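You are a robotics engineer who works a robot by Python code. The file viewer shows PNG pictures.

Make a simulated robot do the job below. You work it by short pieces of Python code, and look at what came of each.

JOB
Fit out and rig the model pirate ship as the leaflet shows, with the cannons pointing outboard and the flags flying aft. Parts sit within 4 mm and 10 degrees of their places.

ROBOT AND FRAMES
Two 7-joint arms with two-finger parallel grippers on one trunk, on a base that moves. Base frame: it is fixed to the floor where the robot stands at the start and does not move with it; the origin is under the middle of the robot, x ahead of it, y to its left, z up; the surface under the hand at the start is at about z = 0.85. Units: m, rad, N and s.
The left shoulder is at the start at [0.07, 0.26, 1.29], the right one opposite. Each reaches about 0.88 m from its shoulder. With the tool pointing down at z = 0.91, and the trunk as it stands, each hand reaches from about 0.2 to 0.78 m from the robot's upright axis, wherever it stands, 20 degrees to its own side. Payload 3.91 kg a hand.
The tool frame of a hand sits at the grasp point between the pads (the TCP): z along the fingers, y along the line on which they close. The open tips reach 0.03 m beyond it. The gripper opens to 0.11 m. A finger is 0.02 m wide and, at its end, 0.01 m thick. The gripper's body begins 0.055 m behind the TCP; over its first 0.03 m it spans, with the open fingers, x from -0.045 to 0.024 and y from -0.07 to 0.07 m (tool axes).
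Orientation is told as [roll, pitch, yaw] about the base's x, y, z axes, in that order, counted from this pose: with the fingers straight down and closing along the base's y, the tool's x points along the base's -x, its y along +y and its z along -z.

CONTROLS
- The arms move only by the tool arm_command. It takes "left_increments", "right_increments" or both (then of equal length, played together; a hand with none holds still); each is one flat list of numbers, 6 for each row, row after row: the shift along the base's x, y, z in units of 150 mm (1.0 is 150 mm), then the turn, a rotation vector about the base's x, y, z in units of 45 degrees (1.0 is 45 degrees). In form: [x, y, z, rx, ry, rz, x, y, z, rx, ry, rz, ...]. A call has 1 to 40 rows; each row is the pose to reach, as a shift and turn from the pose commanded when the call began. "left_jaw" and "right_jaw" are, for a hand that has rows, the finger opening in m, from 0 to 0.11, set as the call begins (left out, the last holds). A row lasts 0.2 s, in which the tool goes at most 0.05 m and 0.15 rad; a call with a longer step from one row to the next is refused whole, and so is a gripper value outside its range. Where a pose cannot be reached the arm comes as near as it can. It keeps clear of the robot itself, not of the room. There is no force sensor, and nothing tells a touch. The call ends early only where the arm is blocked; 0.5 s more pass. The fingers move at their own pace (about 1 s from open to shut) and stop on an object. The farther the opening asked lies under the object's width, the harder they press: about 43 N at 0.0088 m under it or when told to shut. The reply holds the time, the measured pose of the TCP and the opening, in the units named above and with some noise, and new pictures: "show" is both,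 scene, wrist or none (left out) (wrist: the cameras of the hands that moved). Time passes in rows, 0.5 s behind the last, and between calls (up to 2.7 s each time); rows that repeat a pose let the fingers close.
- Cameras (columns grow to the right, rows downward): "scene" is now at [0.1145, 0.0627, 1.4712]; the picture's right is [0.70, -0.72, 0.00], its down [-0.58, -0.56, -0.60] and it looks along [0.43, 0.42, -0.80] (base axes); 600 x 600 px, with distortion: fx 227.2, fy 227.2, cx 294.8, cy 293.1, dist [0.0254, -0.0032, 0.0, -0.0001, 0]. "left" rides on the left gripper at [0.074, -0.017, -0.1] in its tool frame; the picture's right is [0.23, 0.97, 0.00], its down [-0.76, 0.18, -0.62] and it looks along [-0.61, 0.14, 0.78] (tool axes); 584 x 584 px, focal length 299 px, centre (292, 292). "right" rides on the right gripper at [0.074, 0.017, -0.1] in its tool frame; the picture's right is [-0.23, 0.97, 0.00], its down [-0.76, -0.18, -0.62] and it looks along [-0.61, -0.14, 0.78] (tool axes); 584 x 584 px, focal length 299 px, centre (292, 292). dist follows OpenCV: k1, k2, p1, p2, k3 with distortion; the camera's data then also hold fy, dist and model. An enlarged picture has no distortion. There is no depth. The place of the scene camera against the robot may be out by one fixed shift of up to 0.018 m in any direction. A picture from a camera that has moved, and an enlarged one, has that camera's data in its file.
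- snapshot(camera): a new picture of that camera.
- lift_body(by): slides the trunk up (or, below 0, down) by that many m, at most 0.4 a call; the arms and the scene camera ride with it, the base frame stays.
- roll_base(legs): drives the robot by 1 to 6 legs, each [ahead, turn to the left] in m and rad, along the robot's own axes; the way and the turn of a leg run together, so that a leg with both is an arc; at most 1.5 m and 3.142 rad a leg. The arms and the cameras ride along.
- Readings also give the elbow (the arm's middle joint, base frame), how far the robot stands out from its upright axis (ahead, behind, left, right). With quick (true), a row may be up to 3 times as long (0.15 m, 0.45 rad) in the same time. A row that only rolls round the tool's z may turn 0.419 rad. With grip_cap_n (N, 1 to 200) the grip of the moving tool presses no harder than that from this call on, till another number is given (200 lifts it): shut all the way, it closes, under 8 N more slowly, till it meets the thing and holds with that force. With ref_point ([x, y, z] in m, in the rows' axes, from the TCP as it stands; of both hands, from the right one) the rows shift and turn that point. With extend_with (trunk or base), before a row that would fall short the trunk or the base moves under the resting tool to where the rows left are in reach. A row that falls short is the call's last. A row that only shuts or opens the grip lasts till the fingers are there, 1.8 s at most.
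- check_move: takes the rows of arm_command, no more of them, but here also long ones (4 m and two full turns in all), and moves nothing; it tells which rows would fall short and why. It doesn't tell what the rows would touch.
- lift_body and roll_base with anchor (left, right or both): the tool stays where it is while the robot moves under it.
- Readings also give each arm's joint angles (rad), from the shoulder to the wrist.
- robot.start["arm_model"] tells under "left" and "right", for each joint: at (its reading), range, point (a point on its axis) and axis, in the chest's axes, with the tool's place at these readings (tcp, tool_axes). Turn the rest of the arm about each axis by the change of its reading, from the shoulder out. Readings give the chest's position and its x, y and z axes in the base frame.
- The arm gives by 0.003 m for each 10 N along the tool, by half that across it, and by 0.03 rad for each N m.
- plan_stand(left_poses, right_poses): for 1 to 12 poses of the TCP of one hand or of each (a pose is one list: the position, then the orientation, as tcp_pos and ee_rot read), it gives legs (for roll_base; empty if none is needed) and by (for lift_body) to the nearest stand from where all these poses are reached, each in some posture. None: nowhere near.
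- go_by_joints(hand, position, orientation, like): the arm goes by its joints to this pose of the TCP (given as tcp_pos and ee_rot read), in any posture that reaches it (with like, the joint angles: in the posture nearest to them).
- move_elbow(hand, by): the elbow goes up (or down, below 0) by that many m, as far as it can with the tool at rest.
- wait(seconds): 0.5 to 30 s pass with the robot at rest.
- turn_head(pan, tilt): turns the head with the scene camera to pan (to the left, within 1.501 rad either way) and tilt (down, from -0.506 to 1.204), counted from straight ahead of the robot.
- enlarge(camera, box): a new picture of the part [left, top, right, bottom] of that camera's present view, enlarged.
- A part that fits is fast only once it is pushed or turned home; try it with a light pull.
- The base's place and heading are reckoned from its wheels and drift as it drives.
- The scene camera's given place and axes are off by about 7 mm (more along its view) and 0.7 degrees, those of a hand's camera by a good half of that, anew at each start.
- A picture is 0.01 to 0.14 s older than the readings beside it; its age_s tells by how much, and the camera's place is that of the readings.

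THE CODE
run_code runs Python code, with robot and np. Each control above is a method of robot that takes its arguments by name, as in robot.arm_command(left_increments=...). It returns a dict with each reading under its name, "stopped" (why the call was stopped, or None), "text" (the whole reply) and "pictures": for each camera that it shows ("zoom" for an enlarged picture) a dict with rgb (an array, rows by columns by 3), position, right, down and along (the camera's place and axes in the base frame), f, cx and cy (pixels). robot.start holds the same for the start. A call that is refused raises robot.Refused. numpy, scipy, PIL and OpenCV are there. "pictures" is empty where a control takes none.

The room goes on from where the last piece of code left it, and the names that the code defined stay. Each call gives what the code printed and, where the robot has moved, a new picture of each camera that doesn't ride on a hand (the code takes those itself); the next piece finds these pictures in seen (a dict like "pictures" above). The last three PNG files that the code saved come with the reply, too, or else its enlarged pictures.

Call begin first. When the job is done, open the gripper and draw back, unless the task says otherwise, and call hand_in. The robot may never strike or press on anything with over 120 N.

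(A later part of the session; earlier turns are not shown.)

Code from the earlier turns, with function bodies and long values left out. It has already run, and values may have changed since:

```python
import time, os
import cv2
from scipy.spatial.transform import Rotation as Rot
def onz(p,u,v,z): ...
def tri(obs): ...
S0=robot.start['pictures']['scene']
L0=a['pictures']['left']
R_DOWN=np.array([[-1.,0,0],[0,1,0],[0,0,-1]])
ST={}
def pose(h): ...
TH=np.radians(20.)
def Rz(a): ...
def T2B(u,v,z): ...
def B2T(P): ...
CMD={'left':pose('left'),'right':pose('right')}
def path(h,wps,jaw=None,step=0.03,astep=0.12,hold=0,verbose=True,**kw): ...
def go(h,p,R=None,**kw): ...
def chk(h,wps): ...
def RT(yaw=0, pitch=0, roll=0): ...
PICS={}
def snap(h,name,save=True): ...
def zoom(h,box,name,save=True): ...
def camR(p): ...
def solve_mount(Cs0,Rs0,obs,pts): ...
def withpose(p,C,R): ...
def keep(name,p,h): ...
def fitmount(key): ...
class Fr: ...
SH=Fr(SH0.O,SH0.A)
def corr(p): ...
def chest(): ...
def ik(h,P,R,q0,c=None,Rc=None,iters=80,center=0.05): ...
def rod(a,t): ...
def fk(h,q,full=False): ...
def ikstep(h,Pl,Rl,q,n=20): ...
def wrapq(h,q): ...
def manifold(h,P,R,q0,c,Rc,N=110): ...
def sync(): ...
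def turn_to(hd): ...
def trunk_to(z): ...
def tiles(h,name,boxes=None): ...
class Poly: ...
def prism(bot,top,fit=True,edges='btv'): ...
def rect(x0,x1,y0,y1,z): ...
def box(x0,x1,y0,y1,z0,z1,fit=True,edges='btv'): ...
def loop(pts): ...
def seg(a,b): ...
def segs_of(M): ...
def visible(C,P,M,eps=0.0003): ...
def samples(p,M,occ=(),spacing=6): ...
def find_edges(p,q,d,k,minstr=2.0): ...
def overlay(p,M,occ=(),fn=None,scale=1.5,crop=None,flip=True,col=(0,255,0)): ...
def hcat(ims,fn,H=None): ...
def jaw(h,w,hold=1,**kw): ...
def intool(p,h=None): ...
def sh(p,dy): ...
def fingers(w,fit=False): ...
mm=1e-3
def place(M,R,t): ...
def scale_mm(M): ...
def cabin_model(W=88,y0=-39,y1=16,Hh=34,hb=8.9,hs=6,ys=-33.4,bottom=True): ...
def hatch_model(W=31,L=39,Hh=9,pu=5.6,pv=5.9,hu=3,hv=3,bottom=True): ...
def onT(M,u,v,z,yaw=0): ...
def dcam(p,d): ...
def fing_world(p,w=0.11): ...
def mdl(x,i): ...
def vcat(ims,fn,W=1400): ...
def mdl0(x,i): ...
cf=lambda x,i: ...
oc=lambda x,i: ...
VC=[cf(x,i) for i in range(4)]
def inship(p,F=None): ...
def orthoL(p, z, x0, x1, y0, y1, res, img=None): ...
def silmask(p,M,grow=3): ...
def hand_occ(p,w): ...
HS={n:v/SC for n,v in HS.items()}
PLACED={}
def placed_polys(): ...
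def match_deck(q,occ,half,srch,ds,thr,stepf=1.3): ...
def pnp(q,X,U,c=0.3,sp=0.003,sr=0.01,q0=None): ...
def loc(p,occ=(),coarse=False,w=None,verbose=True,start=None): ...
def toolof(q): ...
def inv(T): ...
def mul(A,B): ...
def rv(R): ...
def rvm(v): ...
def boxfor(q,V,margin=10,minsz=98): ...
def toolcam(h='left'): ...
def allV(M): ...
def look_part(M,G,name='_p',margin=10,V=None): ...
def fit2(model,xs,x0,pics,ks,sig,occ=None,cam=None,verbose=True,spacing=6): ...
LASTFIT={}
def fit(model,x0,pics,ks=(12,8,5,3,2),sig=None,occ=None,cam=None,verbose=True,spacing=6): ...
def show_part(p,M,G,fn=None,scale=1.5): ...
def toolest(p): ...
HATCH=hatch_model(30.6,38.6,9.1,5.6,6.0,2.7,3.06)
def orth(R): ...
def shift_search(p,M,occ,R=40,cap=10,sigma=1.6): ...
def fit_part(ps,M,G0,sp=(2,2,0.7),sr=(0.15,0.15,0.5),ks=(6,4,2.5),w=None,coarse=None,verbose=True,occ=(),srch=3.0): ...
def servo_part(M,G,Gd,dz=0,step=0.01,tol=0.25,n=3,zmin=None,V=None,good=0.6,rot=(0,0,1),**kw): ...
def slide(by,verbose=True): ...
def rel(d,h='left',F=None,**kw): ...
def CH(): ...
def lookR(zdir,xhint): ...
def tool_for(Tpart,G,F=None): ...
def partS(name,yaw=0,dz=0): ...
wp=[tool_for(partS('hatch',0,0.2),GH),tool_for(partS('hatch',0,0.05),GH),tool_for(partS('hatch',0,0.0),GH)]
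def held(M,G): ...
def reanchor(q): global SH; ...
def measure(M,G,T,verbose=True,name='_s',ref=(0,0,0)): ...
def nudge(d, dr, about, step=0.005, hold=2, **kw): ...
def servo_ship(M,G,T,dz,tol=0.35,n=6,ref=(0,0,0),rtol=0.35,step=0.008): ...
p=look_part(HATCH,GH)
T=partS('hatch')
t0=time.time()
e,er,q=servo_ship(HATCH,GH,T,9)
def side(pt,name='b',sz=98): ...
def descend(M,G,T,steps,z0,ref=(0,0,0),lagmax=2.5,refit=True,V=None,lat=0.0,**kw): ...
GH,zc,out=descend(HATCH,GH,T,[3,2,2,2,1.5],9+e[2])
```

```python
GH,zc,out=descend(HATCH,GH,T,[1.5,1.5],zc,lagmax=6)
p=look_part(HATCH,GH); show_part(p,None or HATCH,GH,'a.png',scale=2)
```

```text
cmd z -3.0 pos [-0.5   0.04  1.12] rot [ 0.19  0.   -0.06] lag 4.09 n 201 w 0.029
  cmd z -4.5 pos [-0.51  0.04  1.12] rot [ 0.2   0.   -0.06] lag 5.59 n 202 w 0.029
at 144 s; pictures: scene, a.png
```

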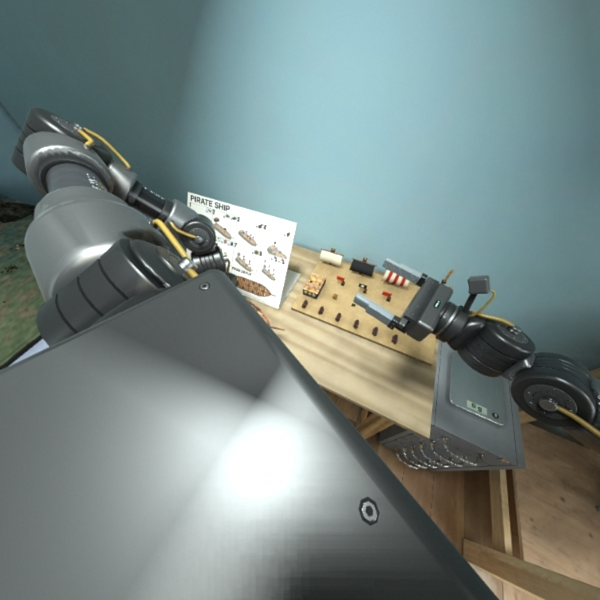

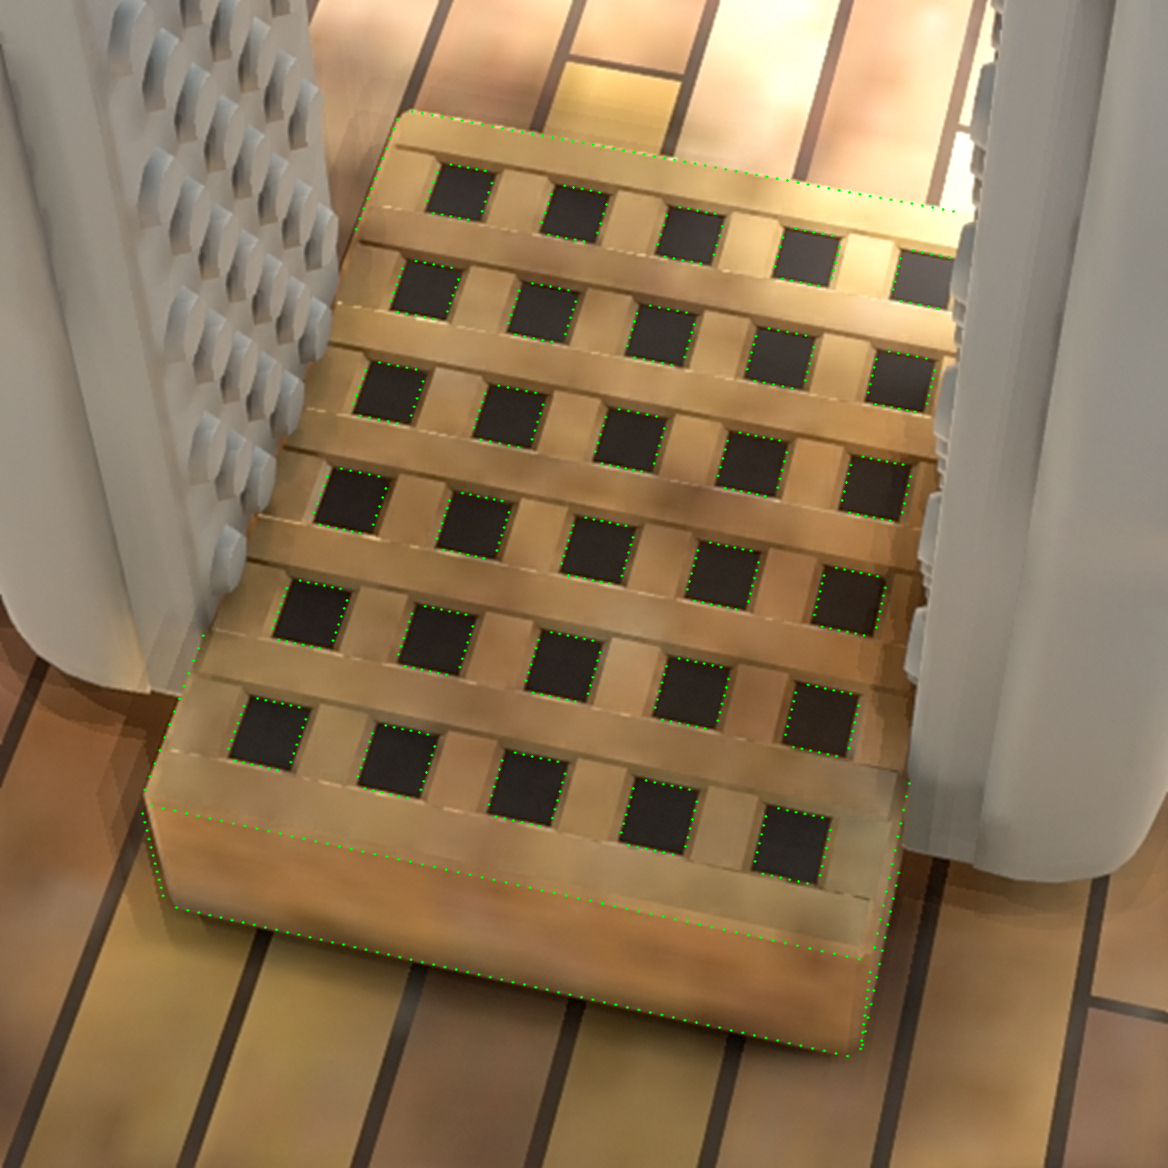

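```python
GH,zc,out=descend(HATCH,GH,T,[-4,-1.5,-1,-1],zc,lagmax=9)
print(out[2]['position']-out[2]['q0']['position'])
```

```text
cmd z -0.5 pos [-0.5   0.04  1.13] rot [ 0.17  0.05 -0.06] lag 1.6 n 202 w 0.029
  cmd z 1.0 pos [-0.36  0.17  1.2 ] rot [ 0.07  0.13 -0.07] lag 0.17 n 203 w 0.029
  cmd z 2.0 pos [-0.52  0.05  1.87] rot [ 0.09  0.07 -0.05] lag -0.15 n 203 w 0.029
  cmd z 3.0 pos [-0.53  0.05  2.32] rot [ 0.1   0.04 -0.05] lag -0.71 n 205 w 0.029
[ 0.0006 -0.0011  0.0012]
at 147 s; pictures: scene, 326_zoom.png, 329_zoom.png, 332_zoom.png
```

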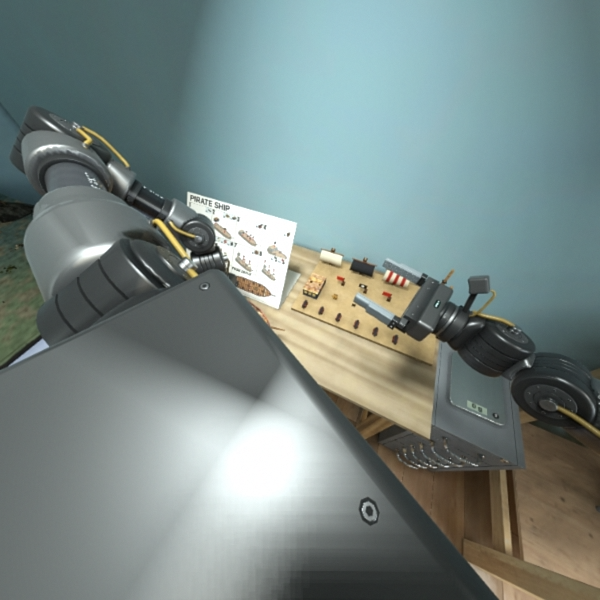

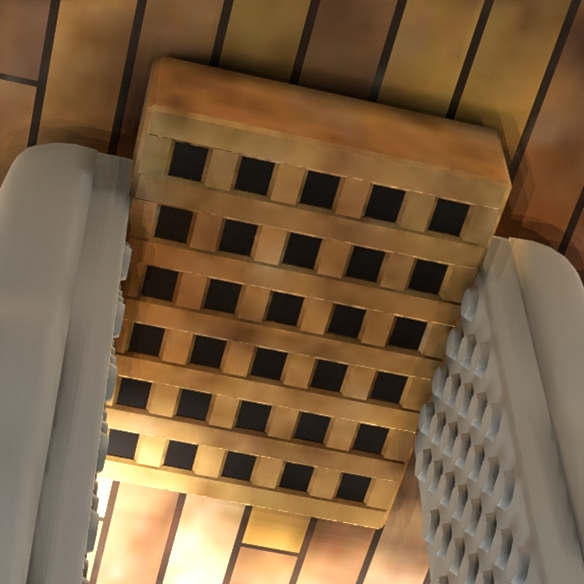

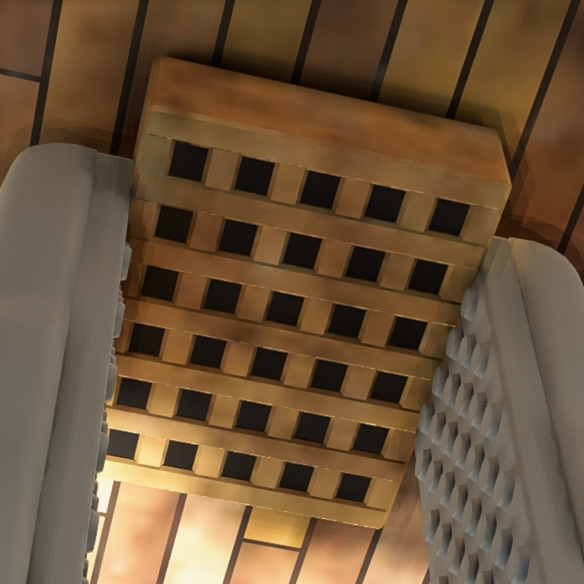

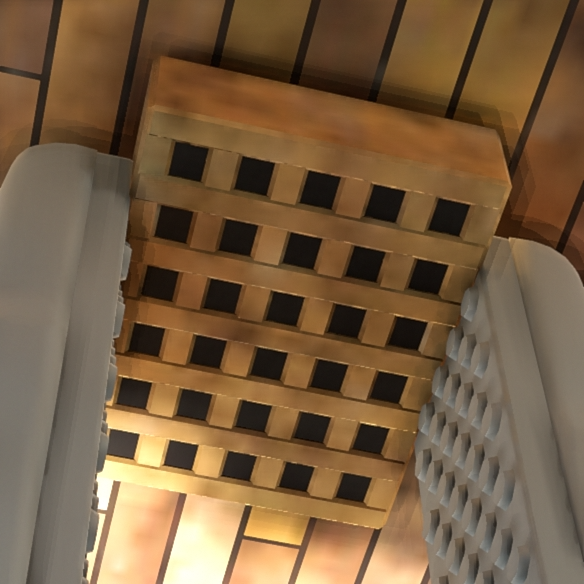

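```python
GH,zc,out=descend(HATCH,GH,T,[2,2],zc,lagmax=9,refit=False)
nudge([0,0,1.5],[0,0,0],GH[0])
jaw('left',0.05,hold=4)
rel((0,0,25),step=0.01,hold=2)
PLACED['hatch']=place(scale_mm([box(-16,16,-20,20,0,11)]),np.eye(3),HS['hatch'])
def shipview(name,V,margin=10,zoomit=True):
    p=snap('left',name,save=False); q=loc(p,verbose=False); print(name,'n',q['n'],'sd',np.round(np.sqrt(np.diag(q['cov']))[:3],2))
    z=zoom('left',boxfor(q,V,margin),name+'z',save=False); z=withpose(z,q['position'],camR(q)); PICS[name+'q']=z; return z
VH=allV(PLACED['hatch'])
Z=[shipview('hv0',VH)]
for i,(d,o) in enumerate((((0,25,62),(-90,-30,0)),((-15,0,62),(0,-15,0)),((0,-5,70),(-180,0,0)))):
    wp=[(SH.w(HS['hatch']+np.array(d)*mm),SH.rot(*o))]; t=chk('left',wp)
    if 'every' not in t: print(t); continue
    path('left',wp,hold=2,jaw=0.08); Z.append(shipview(f'hv{i+1}',VH))
HM=place(HATCH,np.eye(3),HS['hatch']+[0,0,0.0])
hcat([overlay(z,HM,hand_occ(z,0.05 if i==0 else 0.08)) for i,z in enumerate(Z[:2])],'a.png',900)
hcat([overlay(z,HM,hand_occ(z,0.08)) for i,z in enumerate(Z[2:])],'b.png',900)
```

```text
cmd z 1.0 pos [-0.53  0.04  1.21] rot [ 0.1   0.02 -0.05] lag 0.18 n 204 w 0.029
  cmd z -1.0 pos [-0.54  0.03  1.12] rot [ 0.19 -0.   -0.05] lag 2.1 n 203 w 0.029
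left at T [0.408  0.4088 0.9176] err mm [-1.3 -0.1  0.4] rot err [ 0.21  0.11 -0.23] w 0.0498
left at T [0.4084 0.4092 0.9447] err mm [-0.9  0.3  2.5] rot err [ 0.21  0.11 -0.23] w 0.0498
hv0 n 265 sd [0.06 0.02 0.02]
left at T [0.4068 0.4309 0.9499] err mm [-2.1 -1.   1.2] rot err [-0.08  0.1  -0.2 ] w 0.0802
hv1 n 336 sd [0.02 0.01 0.02]
left at T [0.3926 0.4079 0.9496] err mm [-1.6  1.3  0.9] rot err [ 0.   -0.24  0.1 ] w 0.0802
hv2 n 478 sd [0.02 0.01 0.02]
left at T [0.4092 0.4023 0.9579] err mm [-0.1  0.5  1.2] rot err [ 0.   -0.06 -0.04] w 0.0802
hv3 n 439 sd [0.03 0.02 0.02]
at 163 s; pictures: scene, a.png, b.png
```

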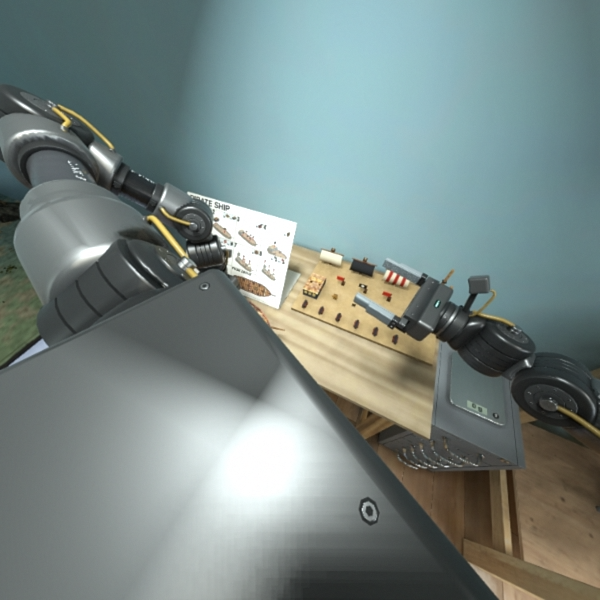

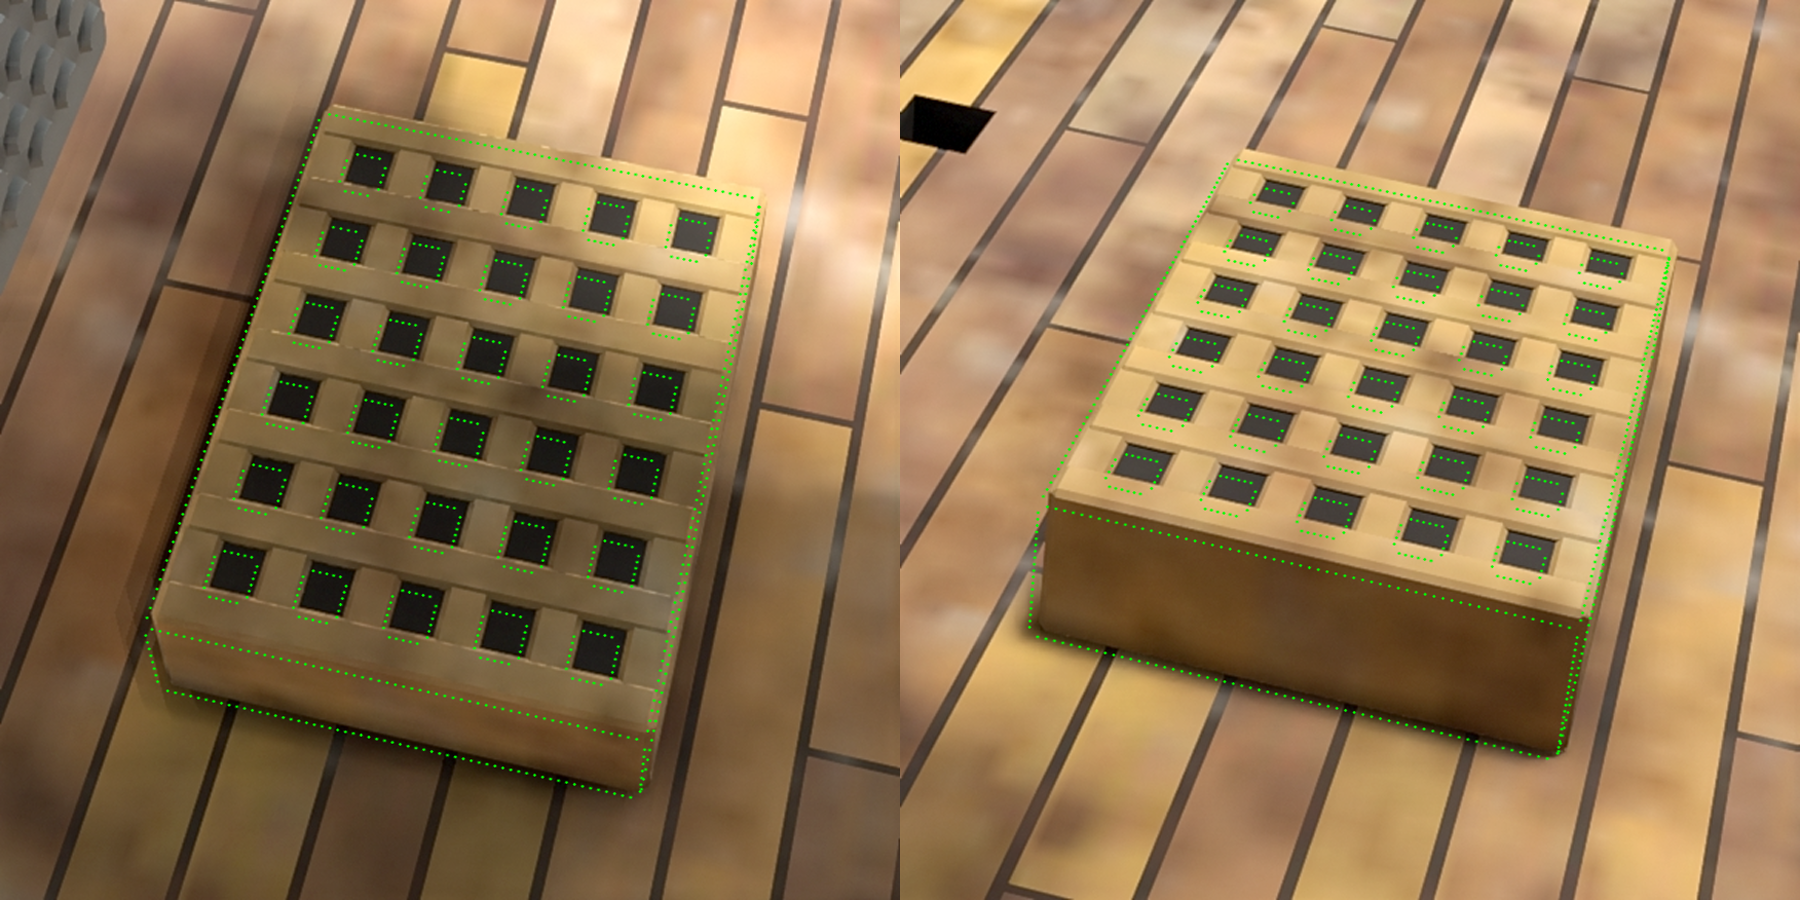

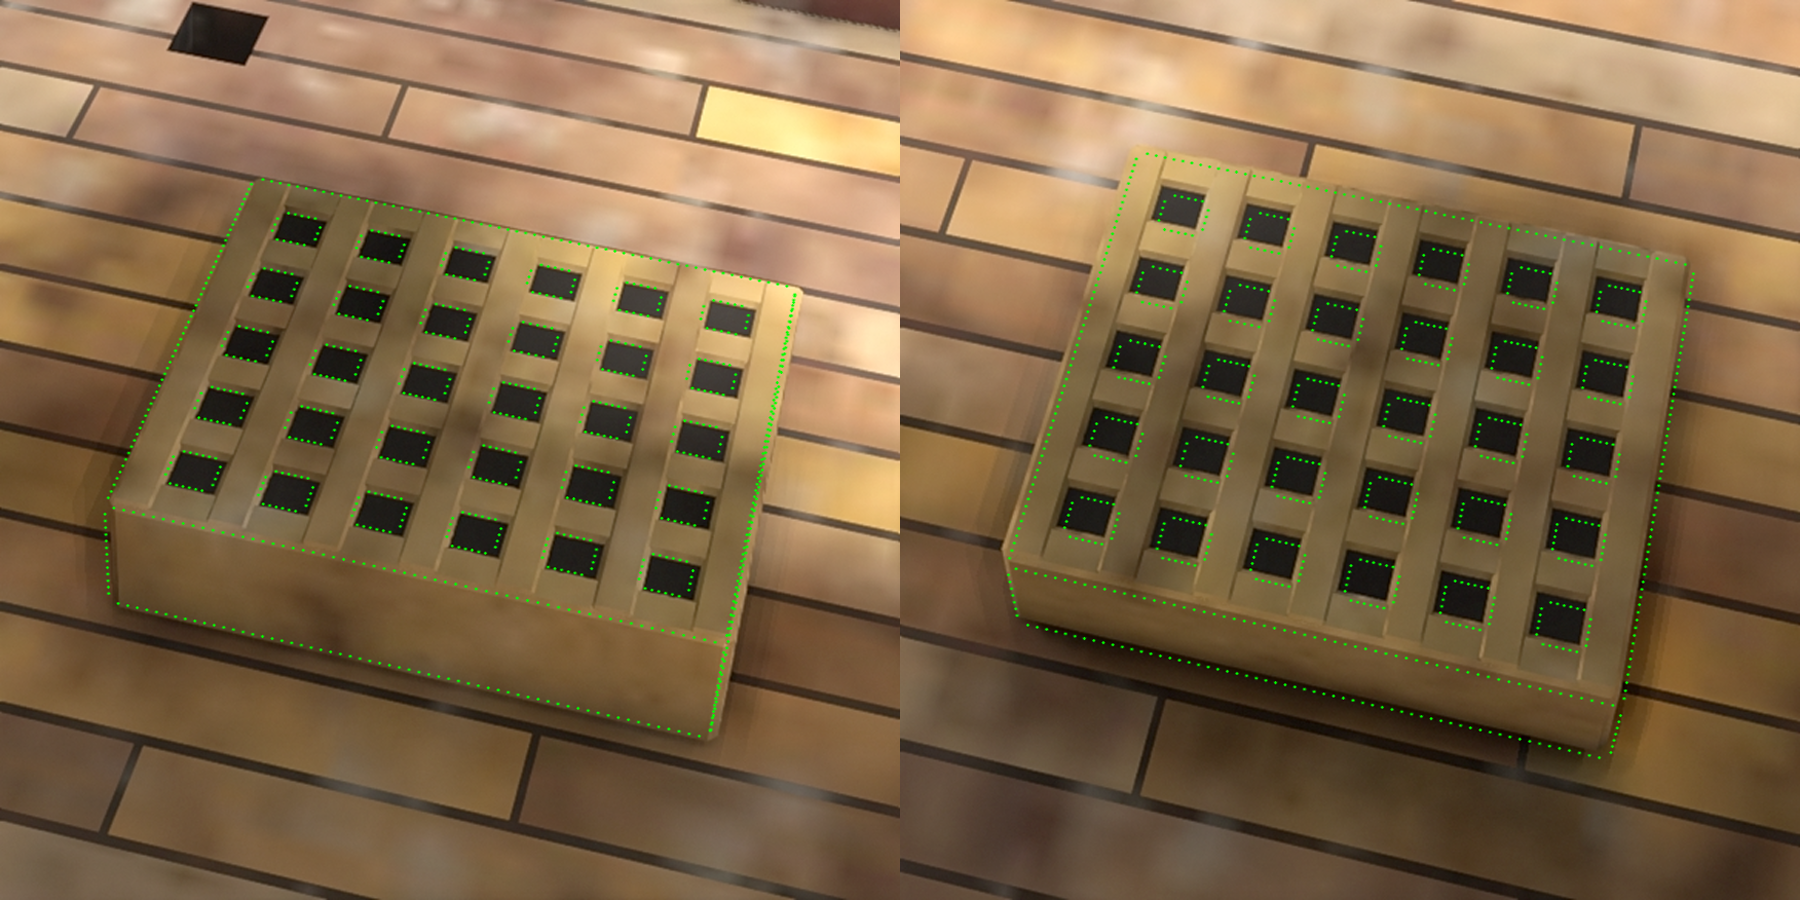

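```python
def onS(M,x,y,z,yaw=0): return place(M,Rz(np.radians(yaw)),np.array([x,y,z])*mm)
md=lambda x,i:onS(hatch_model(*x[4:11]),*x[:4])
x=fit(md,[-0.35,-82.3,0,0,30.6,38.6,9.6,5.6,6.0,2.7,3.06],Z,ks=(6,4,2.5,2),sig=[1]*11)
md=lambda x,i:onS(hatch_model(*x[4:11])[:1],*x[:4])
x=fit(md,x,Z,ks=(4,2.5,2),sig=[1]*7+[0]*4)
hcat([overlay(z,md(x,0)) for z in Z[1:3]],'a.png',900)
```

```text
fit [ -0.38 -82.42   0.3   -0.02  30.82  38.84   9.18   5.6    6.     2.72   3.11] sd [0.   0.   0.01 0.01 0.01 0.01 0.01 0.   0.   0.01 0.01] n 2680 med px 0.34 good 0.9
fit [ -0.37 -82.4    0.31  -0.02  30.83  38.83   9.24   5.6    6.     2.72   3.11] sd [0.   0.   0.01 0.01 0.01 0.01 0.01 0.   0.   0.   0.  ] n 1243 med px 0.29 good 0.85
at 163 s; pictures: a.png
```

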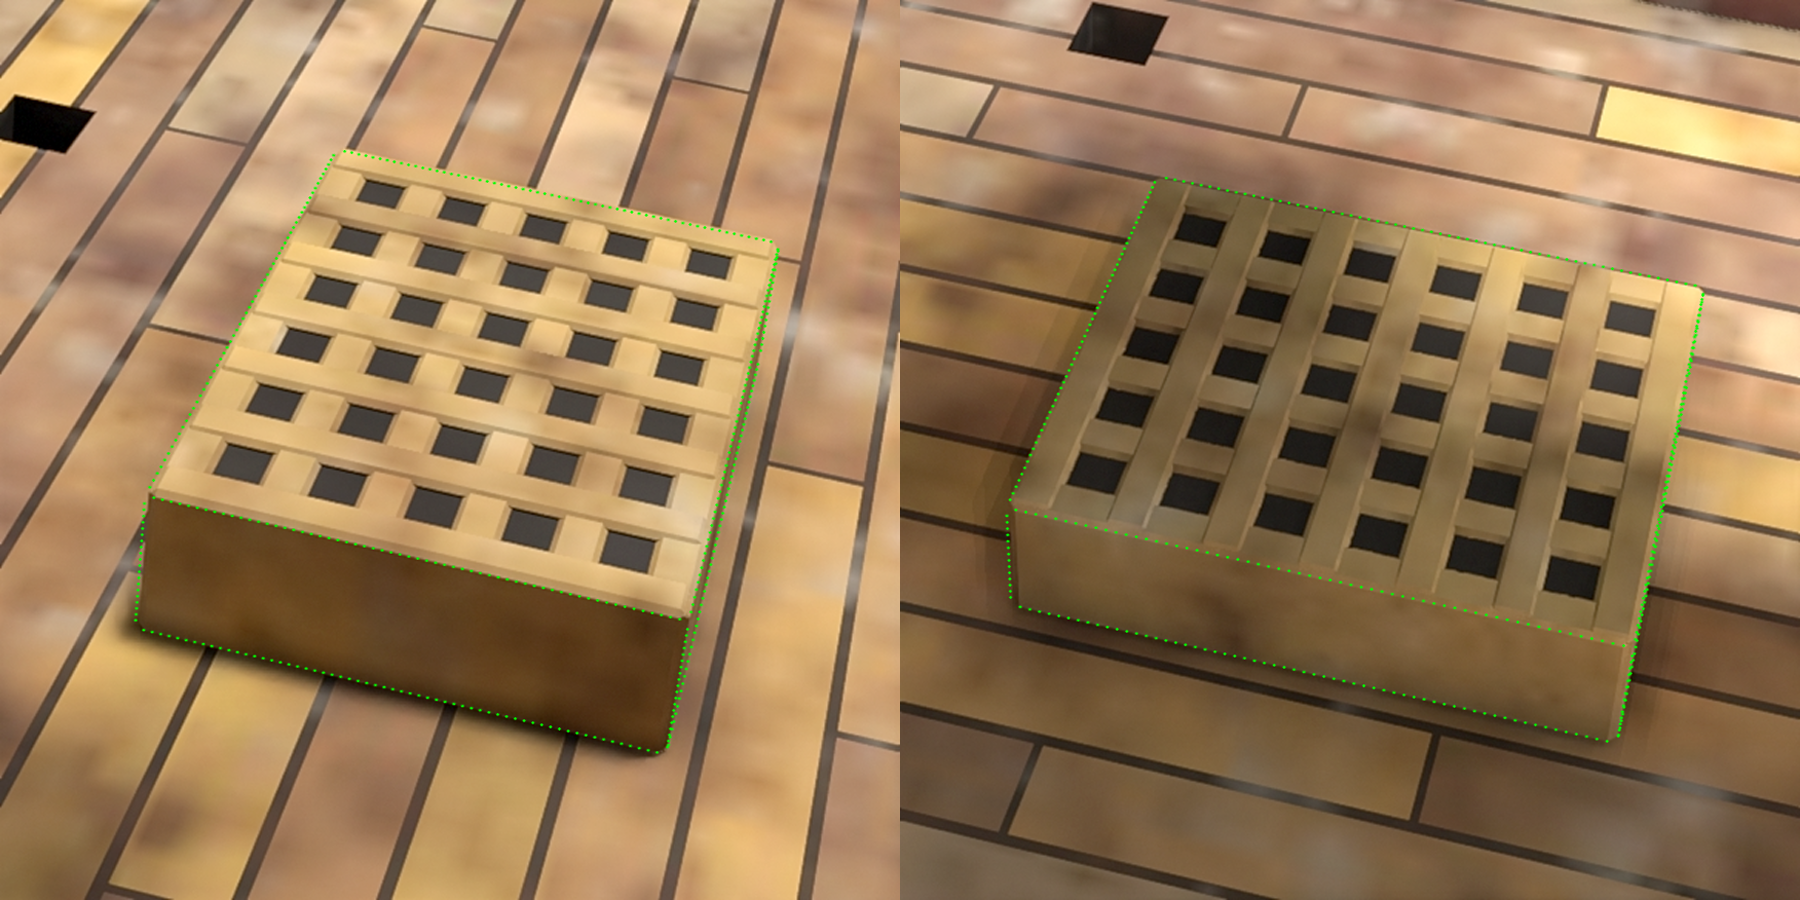

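```python
print('TR',B2T(tri([(corr(PICS['lfA']),14,270),(corr(dict(L0,hand='left')),268,361)])[0]),tri([(corr(PICS['lfA']),14,270),(corr(dict(L0,hand='left')),268,361)])[1])
print('BR',B2T(tri([(corr(PICS['lfB']),7,35),(corr(PICS['h1']),129,201),(corr(dict(L0,hand='left')),260,96)])[0]))
print('BL',B2T(tri([(corr(PICS['lfB']),544,169),(corr(PICS['h1']),416,257)])[0]))
print('TL',B2T(tri([(corr(PICS['lfA']),483,340),(S0,164,172)])[0]))
```

```text
TR [0.6546 0.2776 1.1141] [[0.2, 0.1], [-0.1, -0.1]]
BR [0.5052 0.276  0.8574]
BL [0.4964 0.6915 0.8595]
TL [0.6546 0.7181 1.1041]
at 163 s; pictures: none, as the robot has not moved
```

```python
LQ=np.array([T2B(0.505,0.276,0.857),T2B(0.655,0.277,1.114),T2B(0.646,0.695,1.114),T2B(0.497,0.692,0.857)])
LPT=np.array([LQ[0]*(1-a)*(1-b)+LQ[1]*a*(1-b)+LQ[2]*a*b+LQ[3]*(1-a)*b for a in np.linspace(0,1,40) for b in np.linspace(0,1,50)])
def hand_spheres():
    S=[((0.085,-0.02,-0.112),0.028),((0.07,-0.02,-0.15),0.02),((0,0,-0.15),0.048),((0,0,-0.19),0.055)]
    for y in np.linspace(-0.055,0.055,5):
        for z in(-0.07,-0.09,-0.11): S.append(((0.0,y,z),0.025))
    for z in(-0.07,-0.09,-0.11): S.append(((-0.028,0,z),0.022))
    return S
def clear(P=None,R=None,q=None,w=None,h='left',pts=None):
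    if P is None: P,R=pose(h); q=ST[h+'_joint angles']
    w=ST[h+'_gripper_width'] if w is None else w
    S=[(P+R@np.array(c),r,'hand') for c,r in hand_spheres()]
    for s in(1,-1):
        for z in(0.022,0,-0.02,-0.04): S.append((P+R@np.array([0,s*(w/2+0.006),z]),0.012,'finger'))
    if q is not None:
        c,Rc=chest(); pt=c+fk(h,q,True)[2]@Rc.T
        S+=[(pt[4],0.062,'j5'),(pt[3],0.075,'elbow')]+[(pt[4]+(pt[3]-pt[4])*t,0.055,'forearm') for t in(.25,.5,.75)]
    O=LPT if pts is None else pts
    d=[(np.linalg.norm(O-c,axis=1).min()-r,n) for c,r,n in S]; wl=[(WALL-B2T(c)[0]-r,n) for c,r,n in S]
    return 'leaflet %.3f %s, wall %.3f %s'%(*min(d),*min(wl))
WALL=0.85
HATCH=hatch_model(30.82,38.84,9.2,5.6,6.0,2.72,3.11)
path('left',[(SH.w([0,-0.1,0.25]),SH.rot(-180))],jaw=0.11); print(ST['left_joint angles'],clear())
trunk_to(1.29); turn_to(-0.4); print(ST['left_joint angles'],clear())
Wc=(T2B(0.6465,0.2055-0.014,0.8622),Rz(TH))
CABIN=place(cabin_model(88,-42,14,31.2,9,6.47,-33),np.eye(3),np.array([0,0.014,0]))
def grasp_pose(W,yaw,pitch,tip,F=None):
    # tip: where the middle of the fingertip edge should be, in the part's frame (mm)
    R=W[1]@Rot.from_euler('xyz',np.radians([0,pitch,yaw])).as_matrix()@R_DOWN
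    return (W[0]+W[1]@(np.array(tip,float)*mm)-R[:,2]*0.0295,R)
tg=grasp_pose(Wc,90,-20,(0,6,16)); Gd=mul(inv(tg),Wc)
wp=[(T2B(0.54,0.15,1.12),RT(-230)),(tg[0]+T2B(-0.02,-0.04,0.12),tg[1]),(tg[0]+[0,0,0.04],tg[1])]
print(chk('left',wp),clear(*tg),clear(*wp[-1]),B2T(pose('right')[0]))
```

```text
left at T [0.4087 0.3881 1.1377] err mm [-0.8 -0.7  1. ] rot err [ 0.   -0.06 -0.04] w 0.11
[0.585, 2.047, -0.747, 2.478, -1.197, 0.159, -0.492] leaflet 0.181 hand, wall 0.329 hand
chest [0.0003, -0.0006, 1.2885] None
base [0.0024, -0.001, -0.406] None left T [0.5128 0.2379 1.0856]
[0.586, 2.051, -0.742, 2.477, -1.197, 0.168, -0.494] leaflet 0.069 finger, wall 0.222 hand
every row is in reach leaflet 0.083 hand, wall 0.124 hand leaflet 0.073 hand, wall 0.124 hand [ 0.4322 -0.1532  1.1309]
at 168 s; pictures: scene
```

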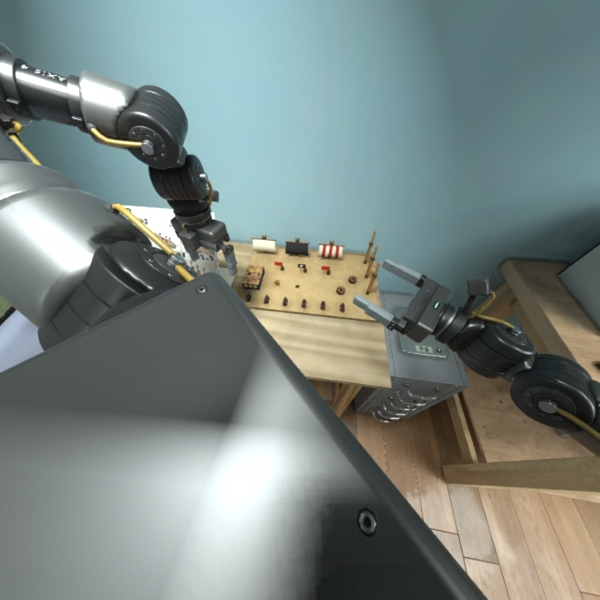

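```python
for w_ in wp:
    r=path('left',[w_],hold=1); print(ST['left_joint angles'],B2T(ST['left_elbow']),clear())
    if r.get('bad'): break
G0=mul(inv(pose('left')),Wc)
p=look_part(CABIN,G0); G=fit_part(p,CABIN,G0,srch=5); show_part(p,CABIN,G,'a.png'); snap('right','b')
```

```text
left at T [0.5416 0.1511 1.1213] err mm [1.6 1.1 1.3] rot err [0.29 0.02 0.  ] w 0.11
[0.023, 2.058, -0.063, 2.423, -1.175, 0.288, -0.801] [0.4777 0.3671 1.4633] leaflet 0.088 finger, wall 0.210 hand
left at T [0.6266 0.1471 1.0262] err mm [ 0.1 -0.3  0.3] rot err [-0.    0.05 -0.03] w 0.11
[-0.778, 2.292, 0.162, 2.035, -1.059, 0.166, -1.557] [0.5668 0.2088 1.445 ] leaflet 0.107 hand, wall 0.143 hand
left at T [0.6472 0.1862 0.9467] err mm [ 0.7 -1.2  0.8] rot err [-0.    0.05  0.03] w 0.11
[-0.988, 2.213, 0.133, 1.881, -0.93, 0.047, -1.674] [0.587  0.2179 1.3913] leaflet 0.075 hand, wall 0.123 hand
fit [-1.72  3.08  1.44  0.3  -0.21  0.17] sd [0.03 0.05 0.04 0.05 0.06 0.05] n 325 med px 0.5 good 0.69
at 174 s; pictures: scene, a.png, b.png
```

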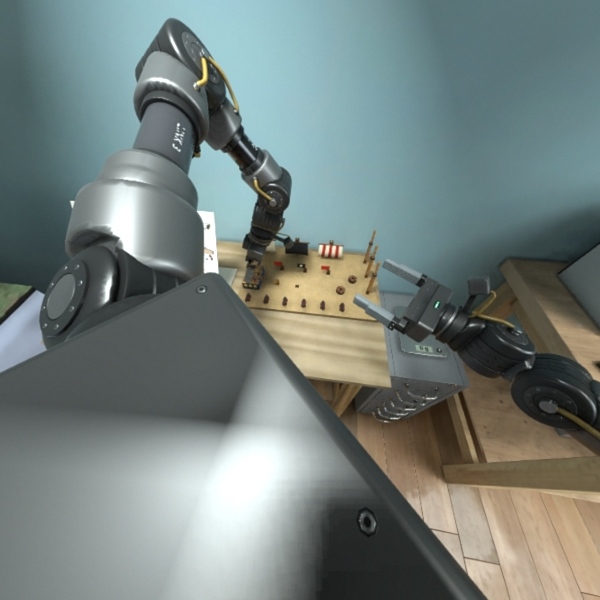

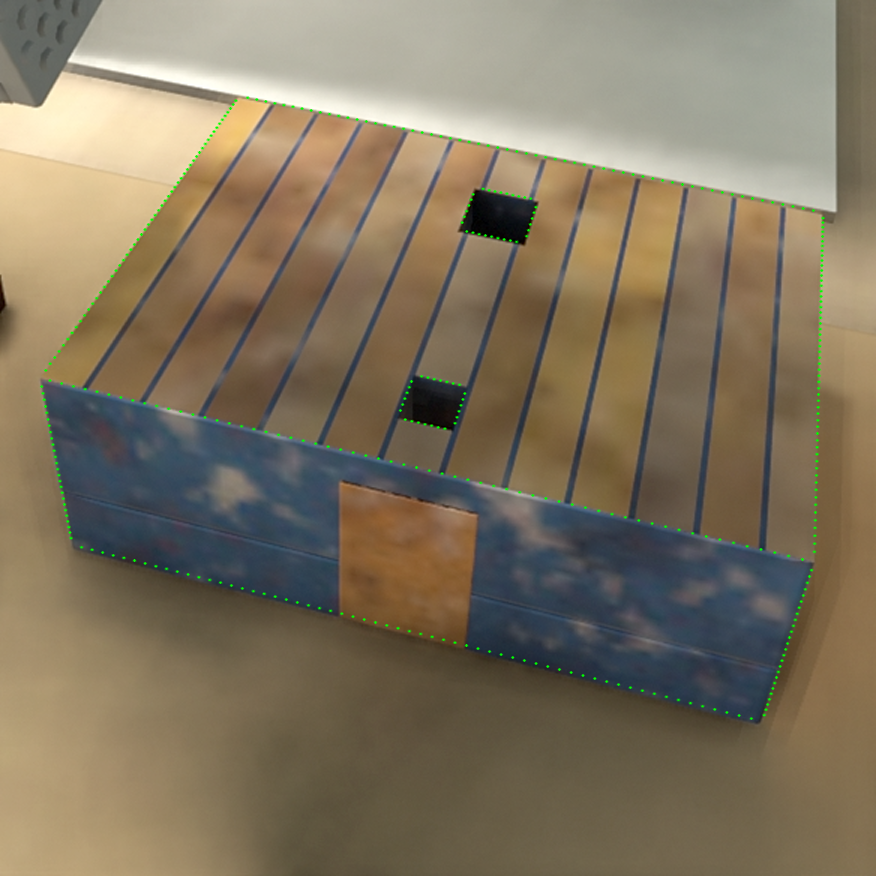

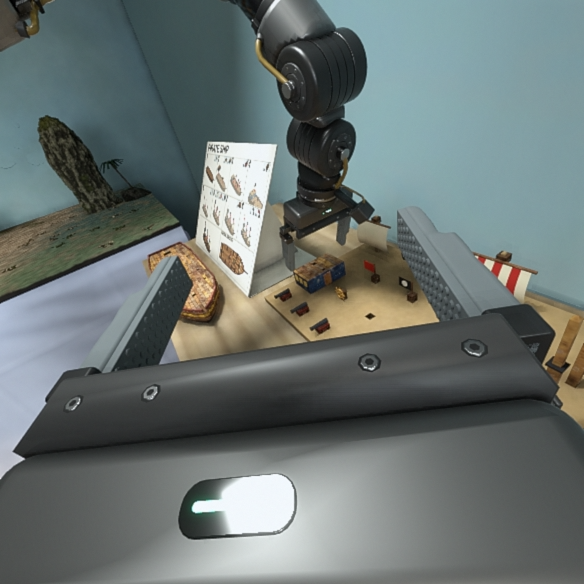

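```python
def inpart(p,G):
    T=inv(G); return withpose(p,T[0]+T[1]@p['position'],T[1]@camR(p))
def refine_dims(mfn,d0,sd,views,ks=(4,2.5,2),sp=1.5,sr=0.15,occs=None,spacing=6):
    n=len(d0)
    x=fit(lambda x,i:mfn(x[:n]),list(d0)+[0]*6*len(views),views,ks=ks,sig=list(sd)+[sp,sp,sp,sr,sr,sr]*len(views),cam=lambda x,i:dcam(views[i],x[n+6*i:n+6*i+6]),occ=(lambda x,i:occs[i]) if occs else None,verbose=False,spacing=spacing)
    print('dims',np.round(x[:n],2),'sd',np.round(LASTFIT['sd'][:n],2),'med',round(LASTFIT['med'],2),'good',round(LASTFIT['good'],2)); print(np.round(x[n:].reshape(-1,6),2))
    return x[:n],[dcam(views[i],x[n+6*i:n+6*i+6]) for i in range(len(views))]
def cab2(d): 
    W,L,Hh,hb,yb,hs,ys=d
    return scale_mm([box(-W/2,W/2,-L/2,L/2,0,Hh),loop(rect(-hb/2,hb/2,yb-hb/2,yb+hb/2,Hh+.01)),loop(rect(-hs/2,hs/2,ys-hs/2,ys+hs/2,Hh+.01))])
Wc0=(T2B(0.646483,0.20548-0.0141,0.862165),Rz(TH))
vs=[inpart(p,G),inpart(VC[0],Wc0),inpart(VC[3],Wc0)]
dC,vs=refine_dims(cab2,[88,56,31.2,9,14,6.5,-19],[0,1,1,1,1,1,1],vs)
CABIN=cab2(dC)
G=fit_part(p,CABIN,G)
G,p=servo_part(CABIN,G,Gd,dz=0.02,n=1,zmin=0.90)
G,p=servo_part(CABIN,G,Gd,n=3,zmin=0.90,tol=0.4); show_part(p,CABIN,G,'a.png'); print(clear(),ST['left_joint angles'])
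```

```text
dims [ 88.    56.14  32.12   9.06  13.93   6.48 -19.13] sd [0.   0.04 0.06 0.07 0.07 0.07 0.05] med 0.22 good 0.95
[[ 0.21  0.06  1.04 -0.08  0.07  0.02]
 [ 1.58  1.11  2.5  -0.26  0.2   0.13]
 [ 1.    1.08  0.96 -0.23  0.17  0.05]]
fit [ 0.02  0.16 -0.92  0.08 -0.07 -0.02] sd [0.03 0.03 0.04 0.03 0.06 0.04] n 328 med px 0.24 good 0.96
fit [-0.63 -0.87 -1.34  0.01  0.09  0.37] sd [0.03 0.04 0.04 0.03 0.06 0.05] n 321 med px 0.43 good 0.96
  part err [-0.63 -0.87 -1.34] [0.01 0.09 0.37] tcp z 0.9275 cmd 0.9257
fit [ 0.11  0.43 -0.01 -0.06  0.01 -0.12] sd [0.02 0.04 0.03 0.03 0.05 0.05] n 315 med px 0.36 good 0.91
  part err [ 0.11  0.43 -0.01] [-0.06  0.01 -0.12] tcp z 0.9063 cmd 0.9043
fit [ 0.29  0.35 -0.15 -0.05  0.01 -0.09] sd [0.02 0.04 0.03 0.03 0.05 0.05] n 315 med px 0.34 good 0.93
  part err [ 0.29  0.35 -0.15] [-0.05  0.01 -0.09] tcp z 0.9064 cmd 0.9043
leaflet 0.079 hand, wall 0.124 hand [-1.129, 2.217, 0.166, 1.829, -0.857, 0.009, -1.662]
at 177 s; pictures: scene, a.png
```

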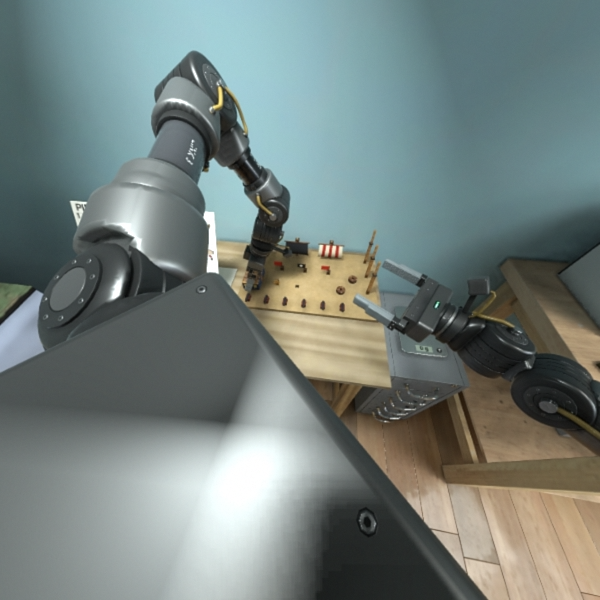

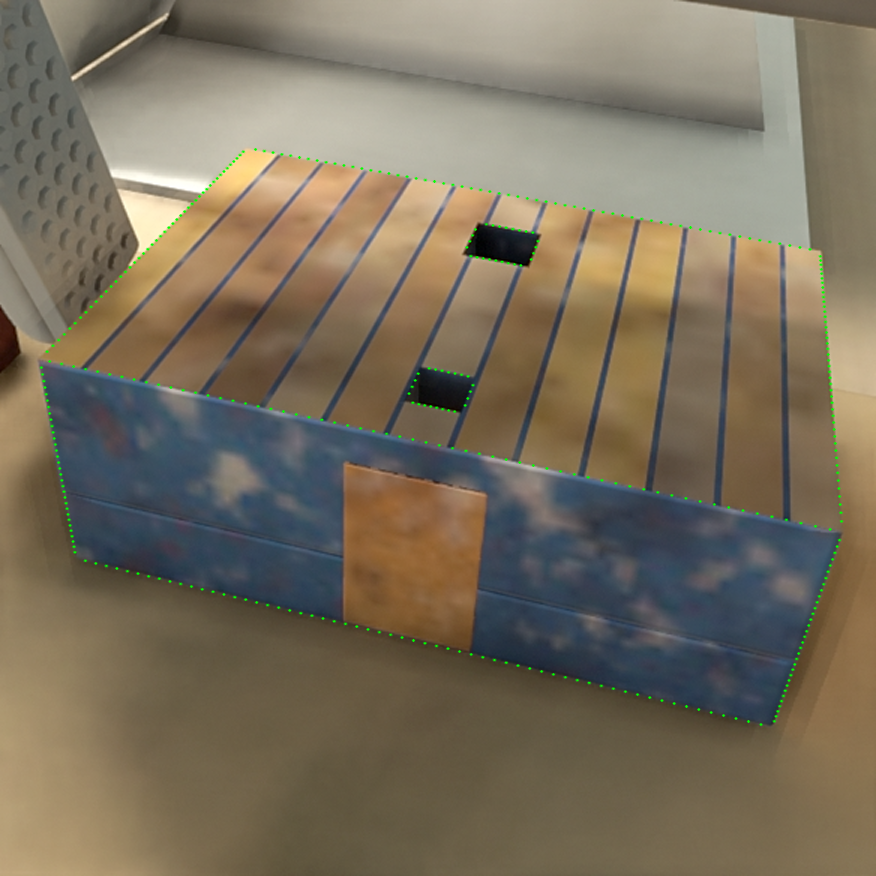

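```python
def grab(M,G,Gd,force=20,lift=25,V=None,occ=(),**kw):
    jaw('left',0.0,hold=7,grip_cap_n=force)
    p=look_part(M,G,V=V); G1=fit_part(p,M,G,sr=(1,1,1),occ=occ,**kw); print('closed ',np.round(G1[0]*1e3,2),np.round(rv(Gd[1].T@G1[1]),2)); a_=show_part(p,M,G1,scale=1.3)
    z0=pose('left')[0][2]; rel((0,0,lift),step=0.004,hold=2)
    p=look_part(M,G1,V=V); G2=fit_part(p,M,G1,sr=(2,2,1),occ=occ,**kw); print('lifted ',np.round(G2[0]*1e3,2),np.round(rv(Gd[1].T@G2[1]),2)); b_=show_part(p,M,G2,scale=1.3)
    hcat([a_,b_],'a.png'); return G2
GC=grab(CABIN,G,Gd,25)
rel((0,-25,70),hold=2); p=corr(snap('left','b'))
pz=corr(zoom('left',boxfor(p,[Wc[0]],minsz=120),'c'))
```

```text
left at T [0.645  0.1915 0.9059] err mm [1.3 0.1 1.6] rot err [0.11 0.   0.08] w 0.0876
fit [-0.38 -0.04  0.55  0.01 -0.03  0.05] sd [0.03 0.04 0.03 0.03 0.06 0.06] n 295 med px 0.34 good 0.88
closed  [10.67  0.09 42.21] [-0.05 -0.02 -0.04]
left at T [0.6439 0.1906 0.9287] err mm [ 0.2 -0.9 -0.6] rot err [0.11 0.   0.08] w 0.0876
fit [-0.03  0.05 -0.02  0.02  0.07  0.04] sd [0.03 0.04 0.03 0.03 0.06 0.06] n 291 med px 0.34 good 0.91
lifted  [10.63  0.12 42.24] [-0.02  0.05  0.01]
left at T [0.6452 0.167  1.001 ] err mm [1.2 0.5 1.7] rot err [0.11 0.   0.08] w 0.0876
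at 183 s; pictures: scene, a.png, b.png, c.png
```

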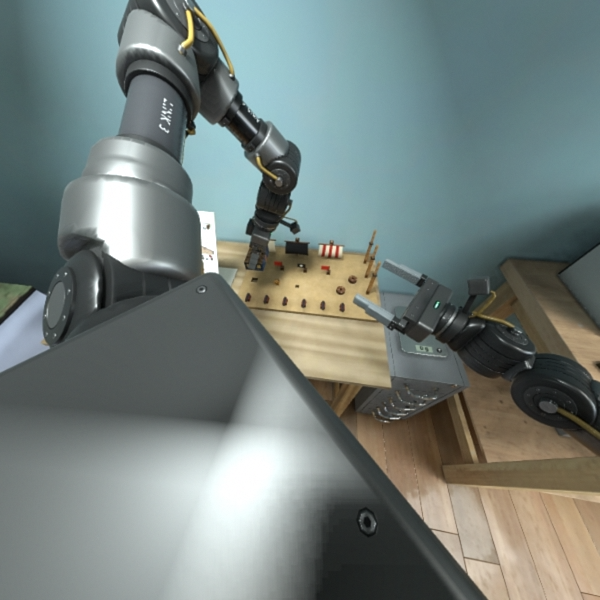

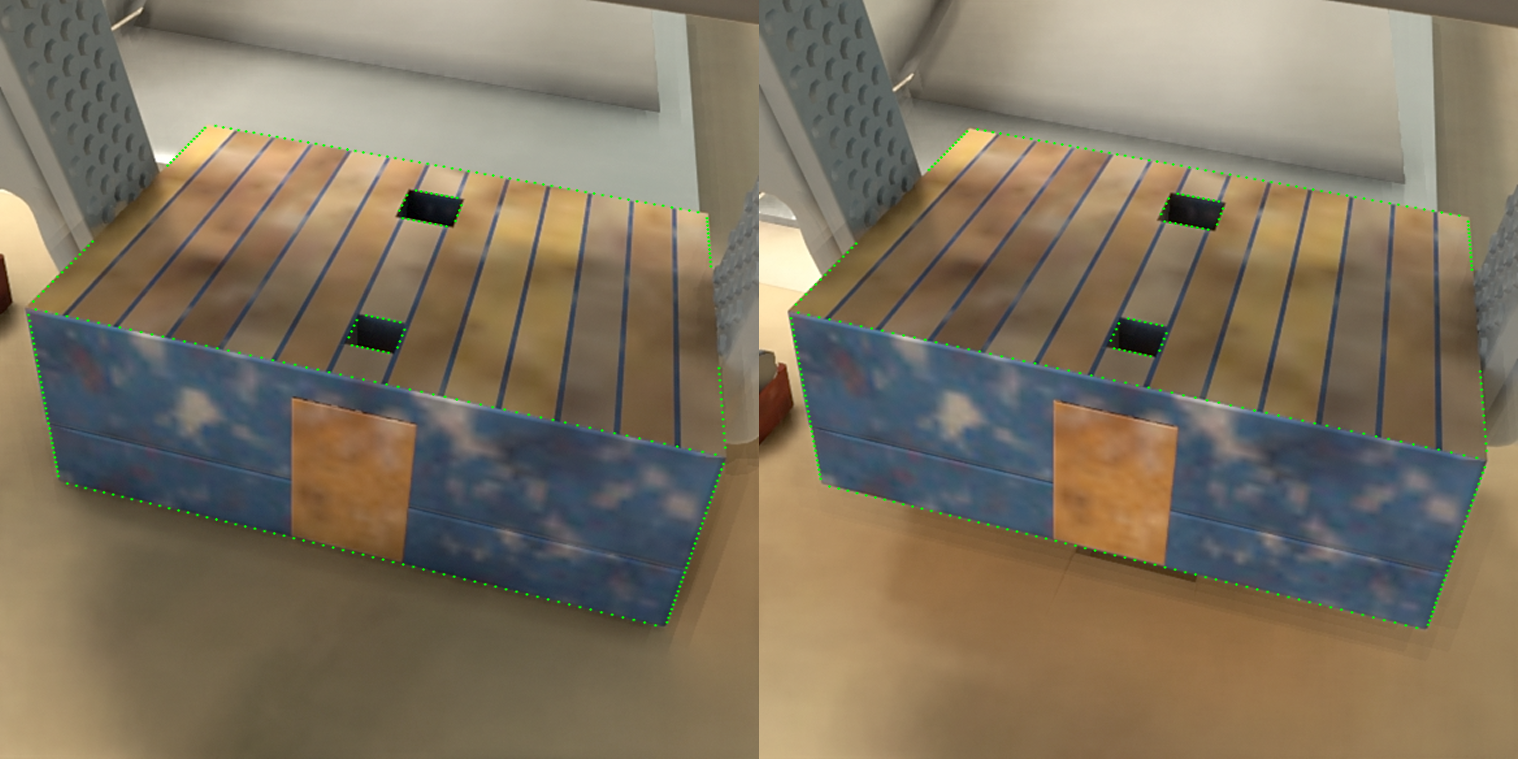

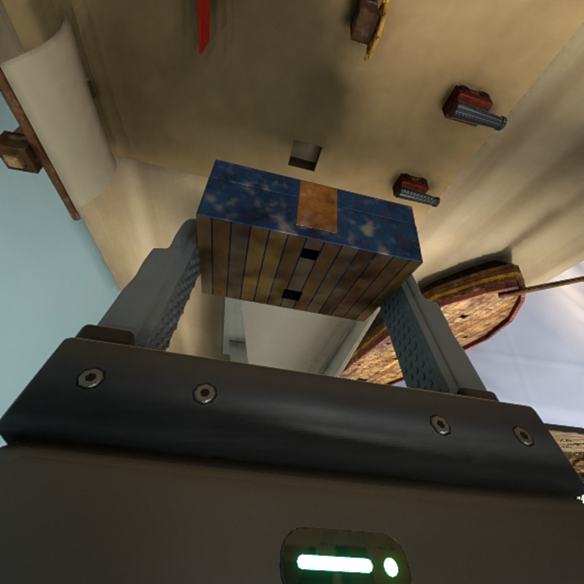

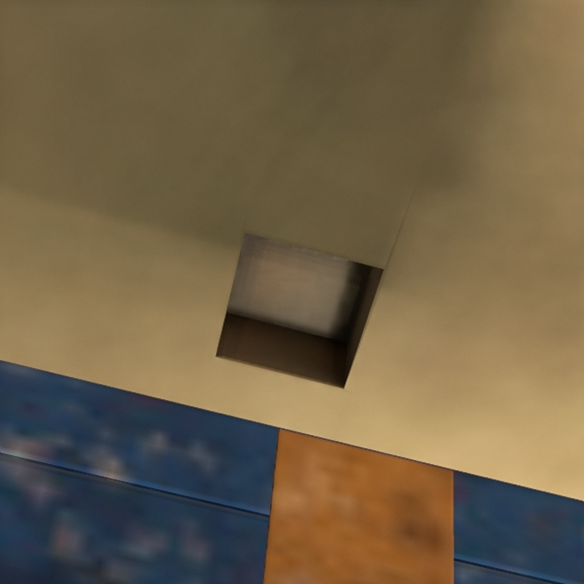

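```python
print([B2T(onz(pz,*u,0.862)) for u in((245,233),(383,269),(345,388),(216,356))], 'cabin was at',B2T(Wc[0]+T2B(-1.7e-3,3.1e-3,0)))
wp=[(T2B(0.60,0.13,1.12),RT(-270,-20)),(T2B(0.56,0.12,1.22),RT(-270,-20))]
print(chk('left',wp)); path('left',wp,hold=2); print(ST['left_joint angles'],clear())
def side_held(G,name='b',sz=98,pt=(0,0,0)):
    p=snap('right','_r',save=False); P,R=pose('left'); return zoom('right',boxfor(p,[P+R@(G[0]+G[1]@np.array(pt,float))],minsz=sz),name)
z=side_held(GC,'b',110)
```

```text
[array([0.6553, 0.1846, 0.862 ]), array([0.6343, 0.1844, 0.862 ]), array([0.634 , 0.2054, 0.862 ]), array([0.6551, 0.2056, 0.862 ])] cabin was at [0.6448 0.1946 0.8622]
every row is in reach
left at T [0.5583 0.1198 1.2201] err mm [-1.7 -0.2  0.1] rot err [-0.   -0.16  0.12] w 0.0876
[-0.262, 2.478, 0.234, 2.241, -1.26, 0.618, -1.496] leaflet 0.167 finger, wall 0.212 hand
at 185 s; pictures: scene, b.png
```

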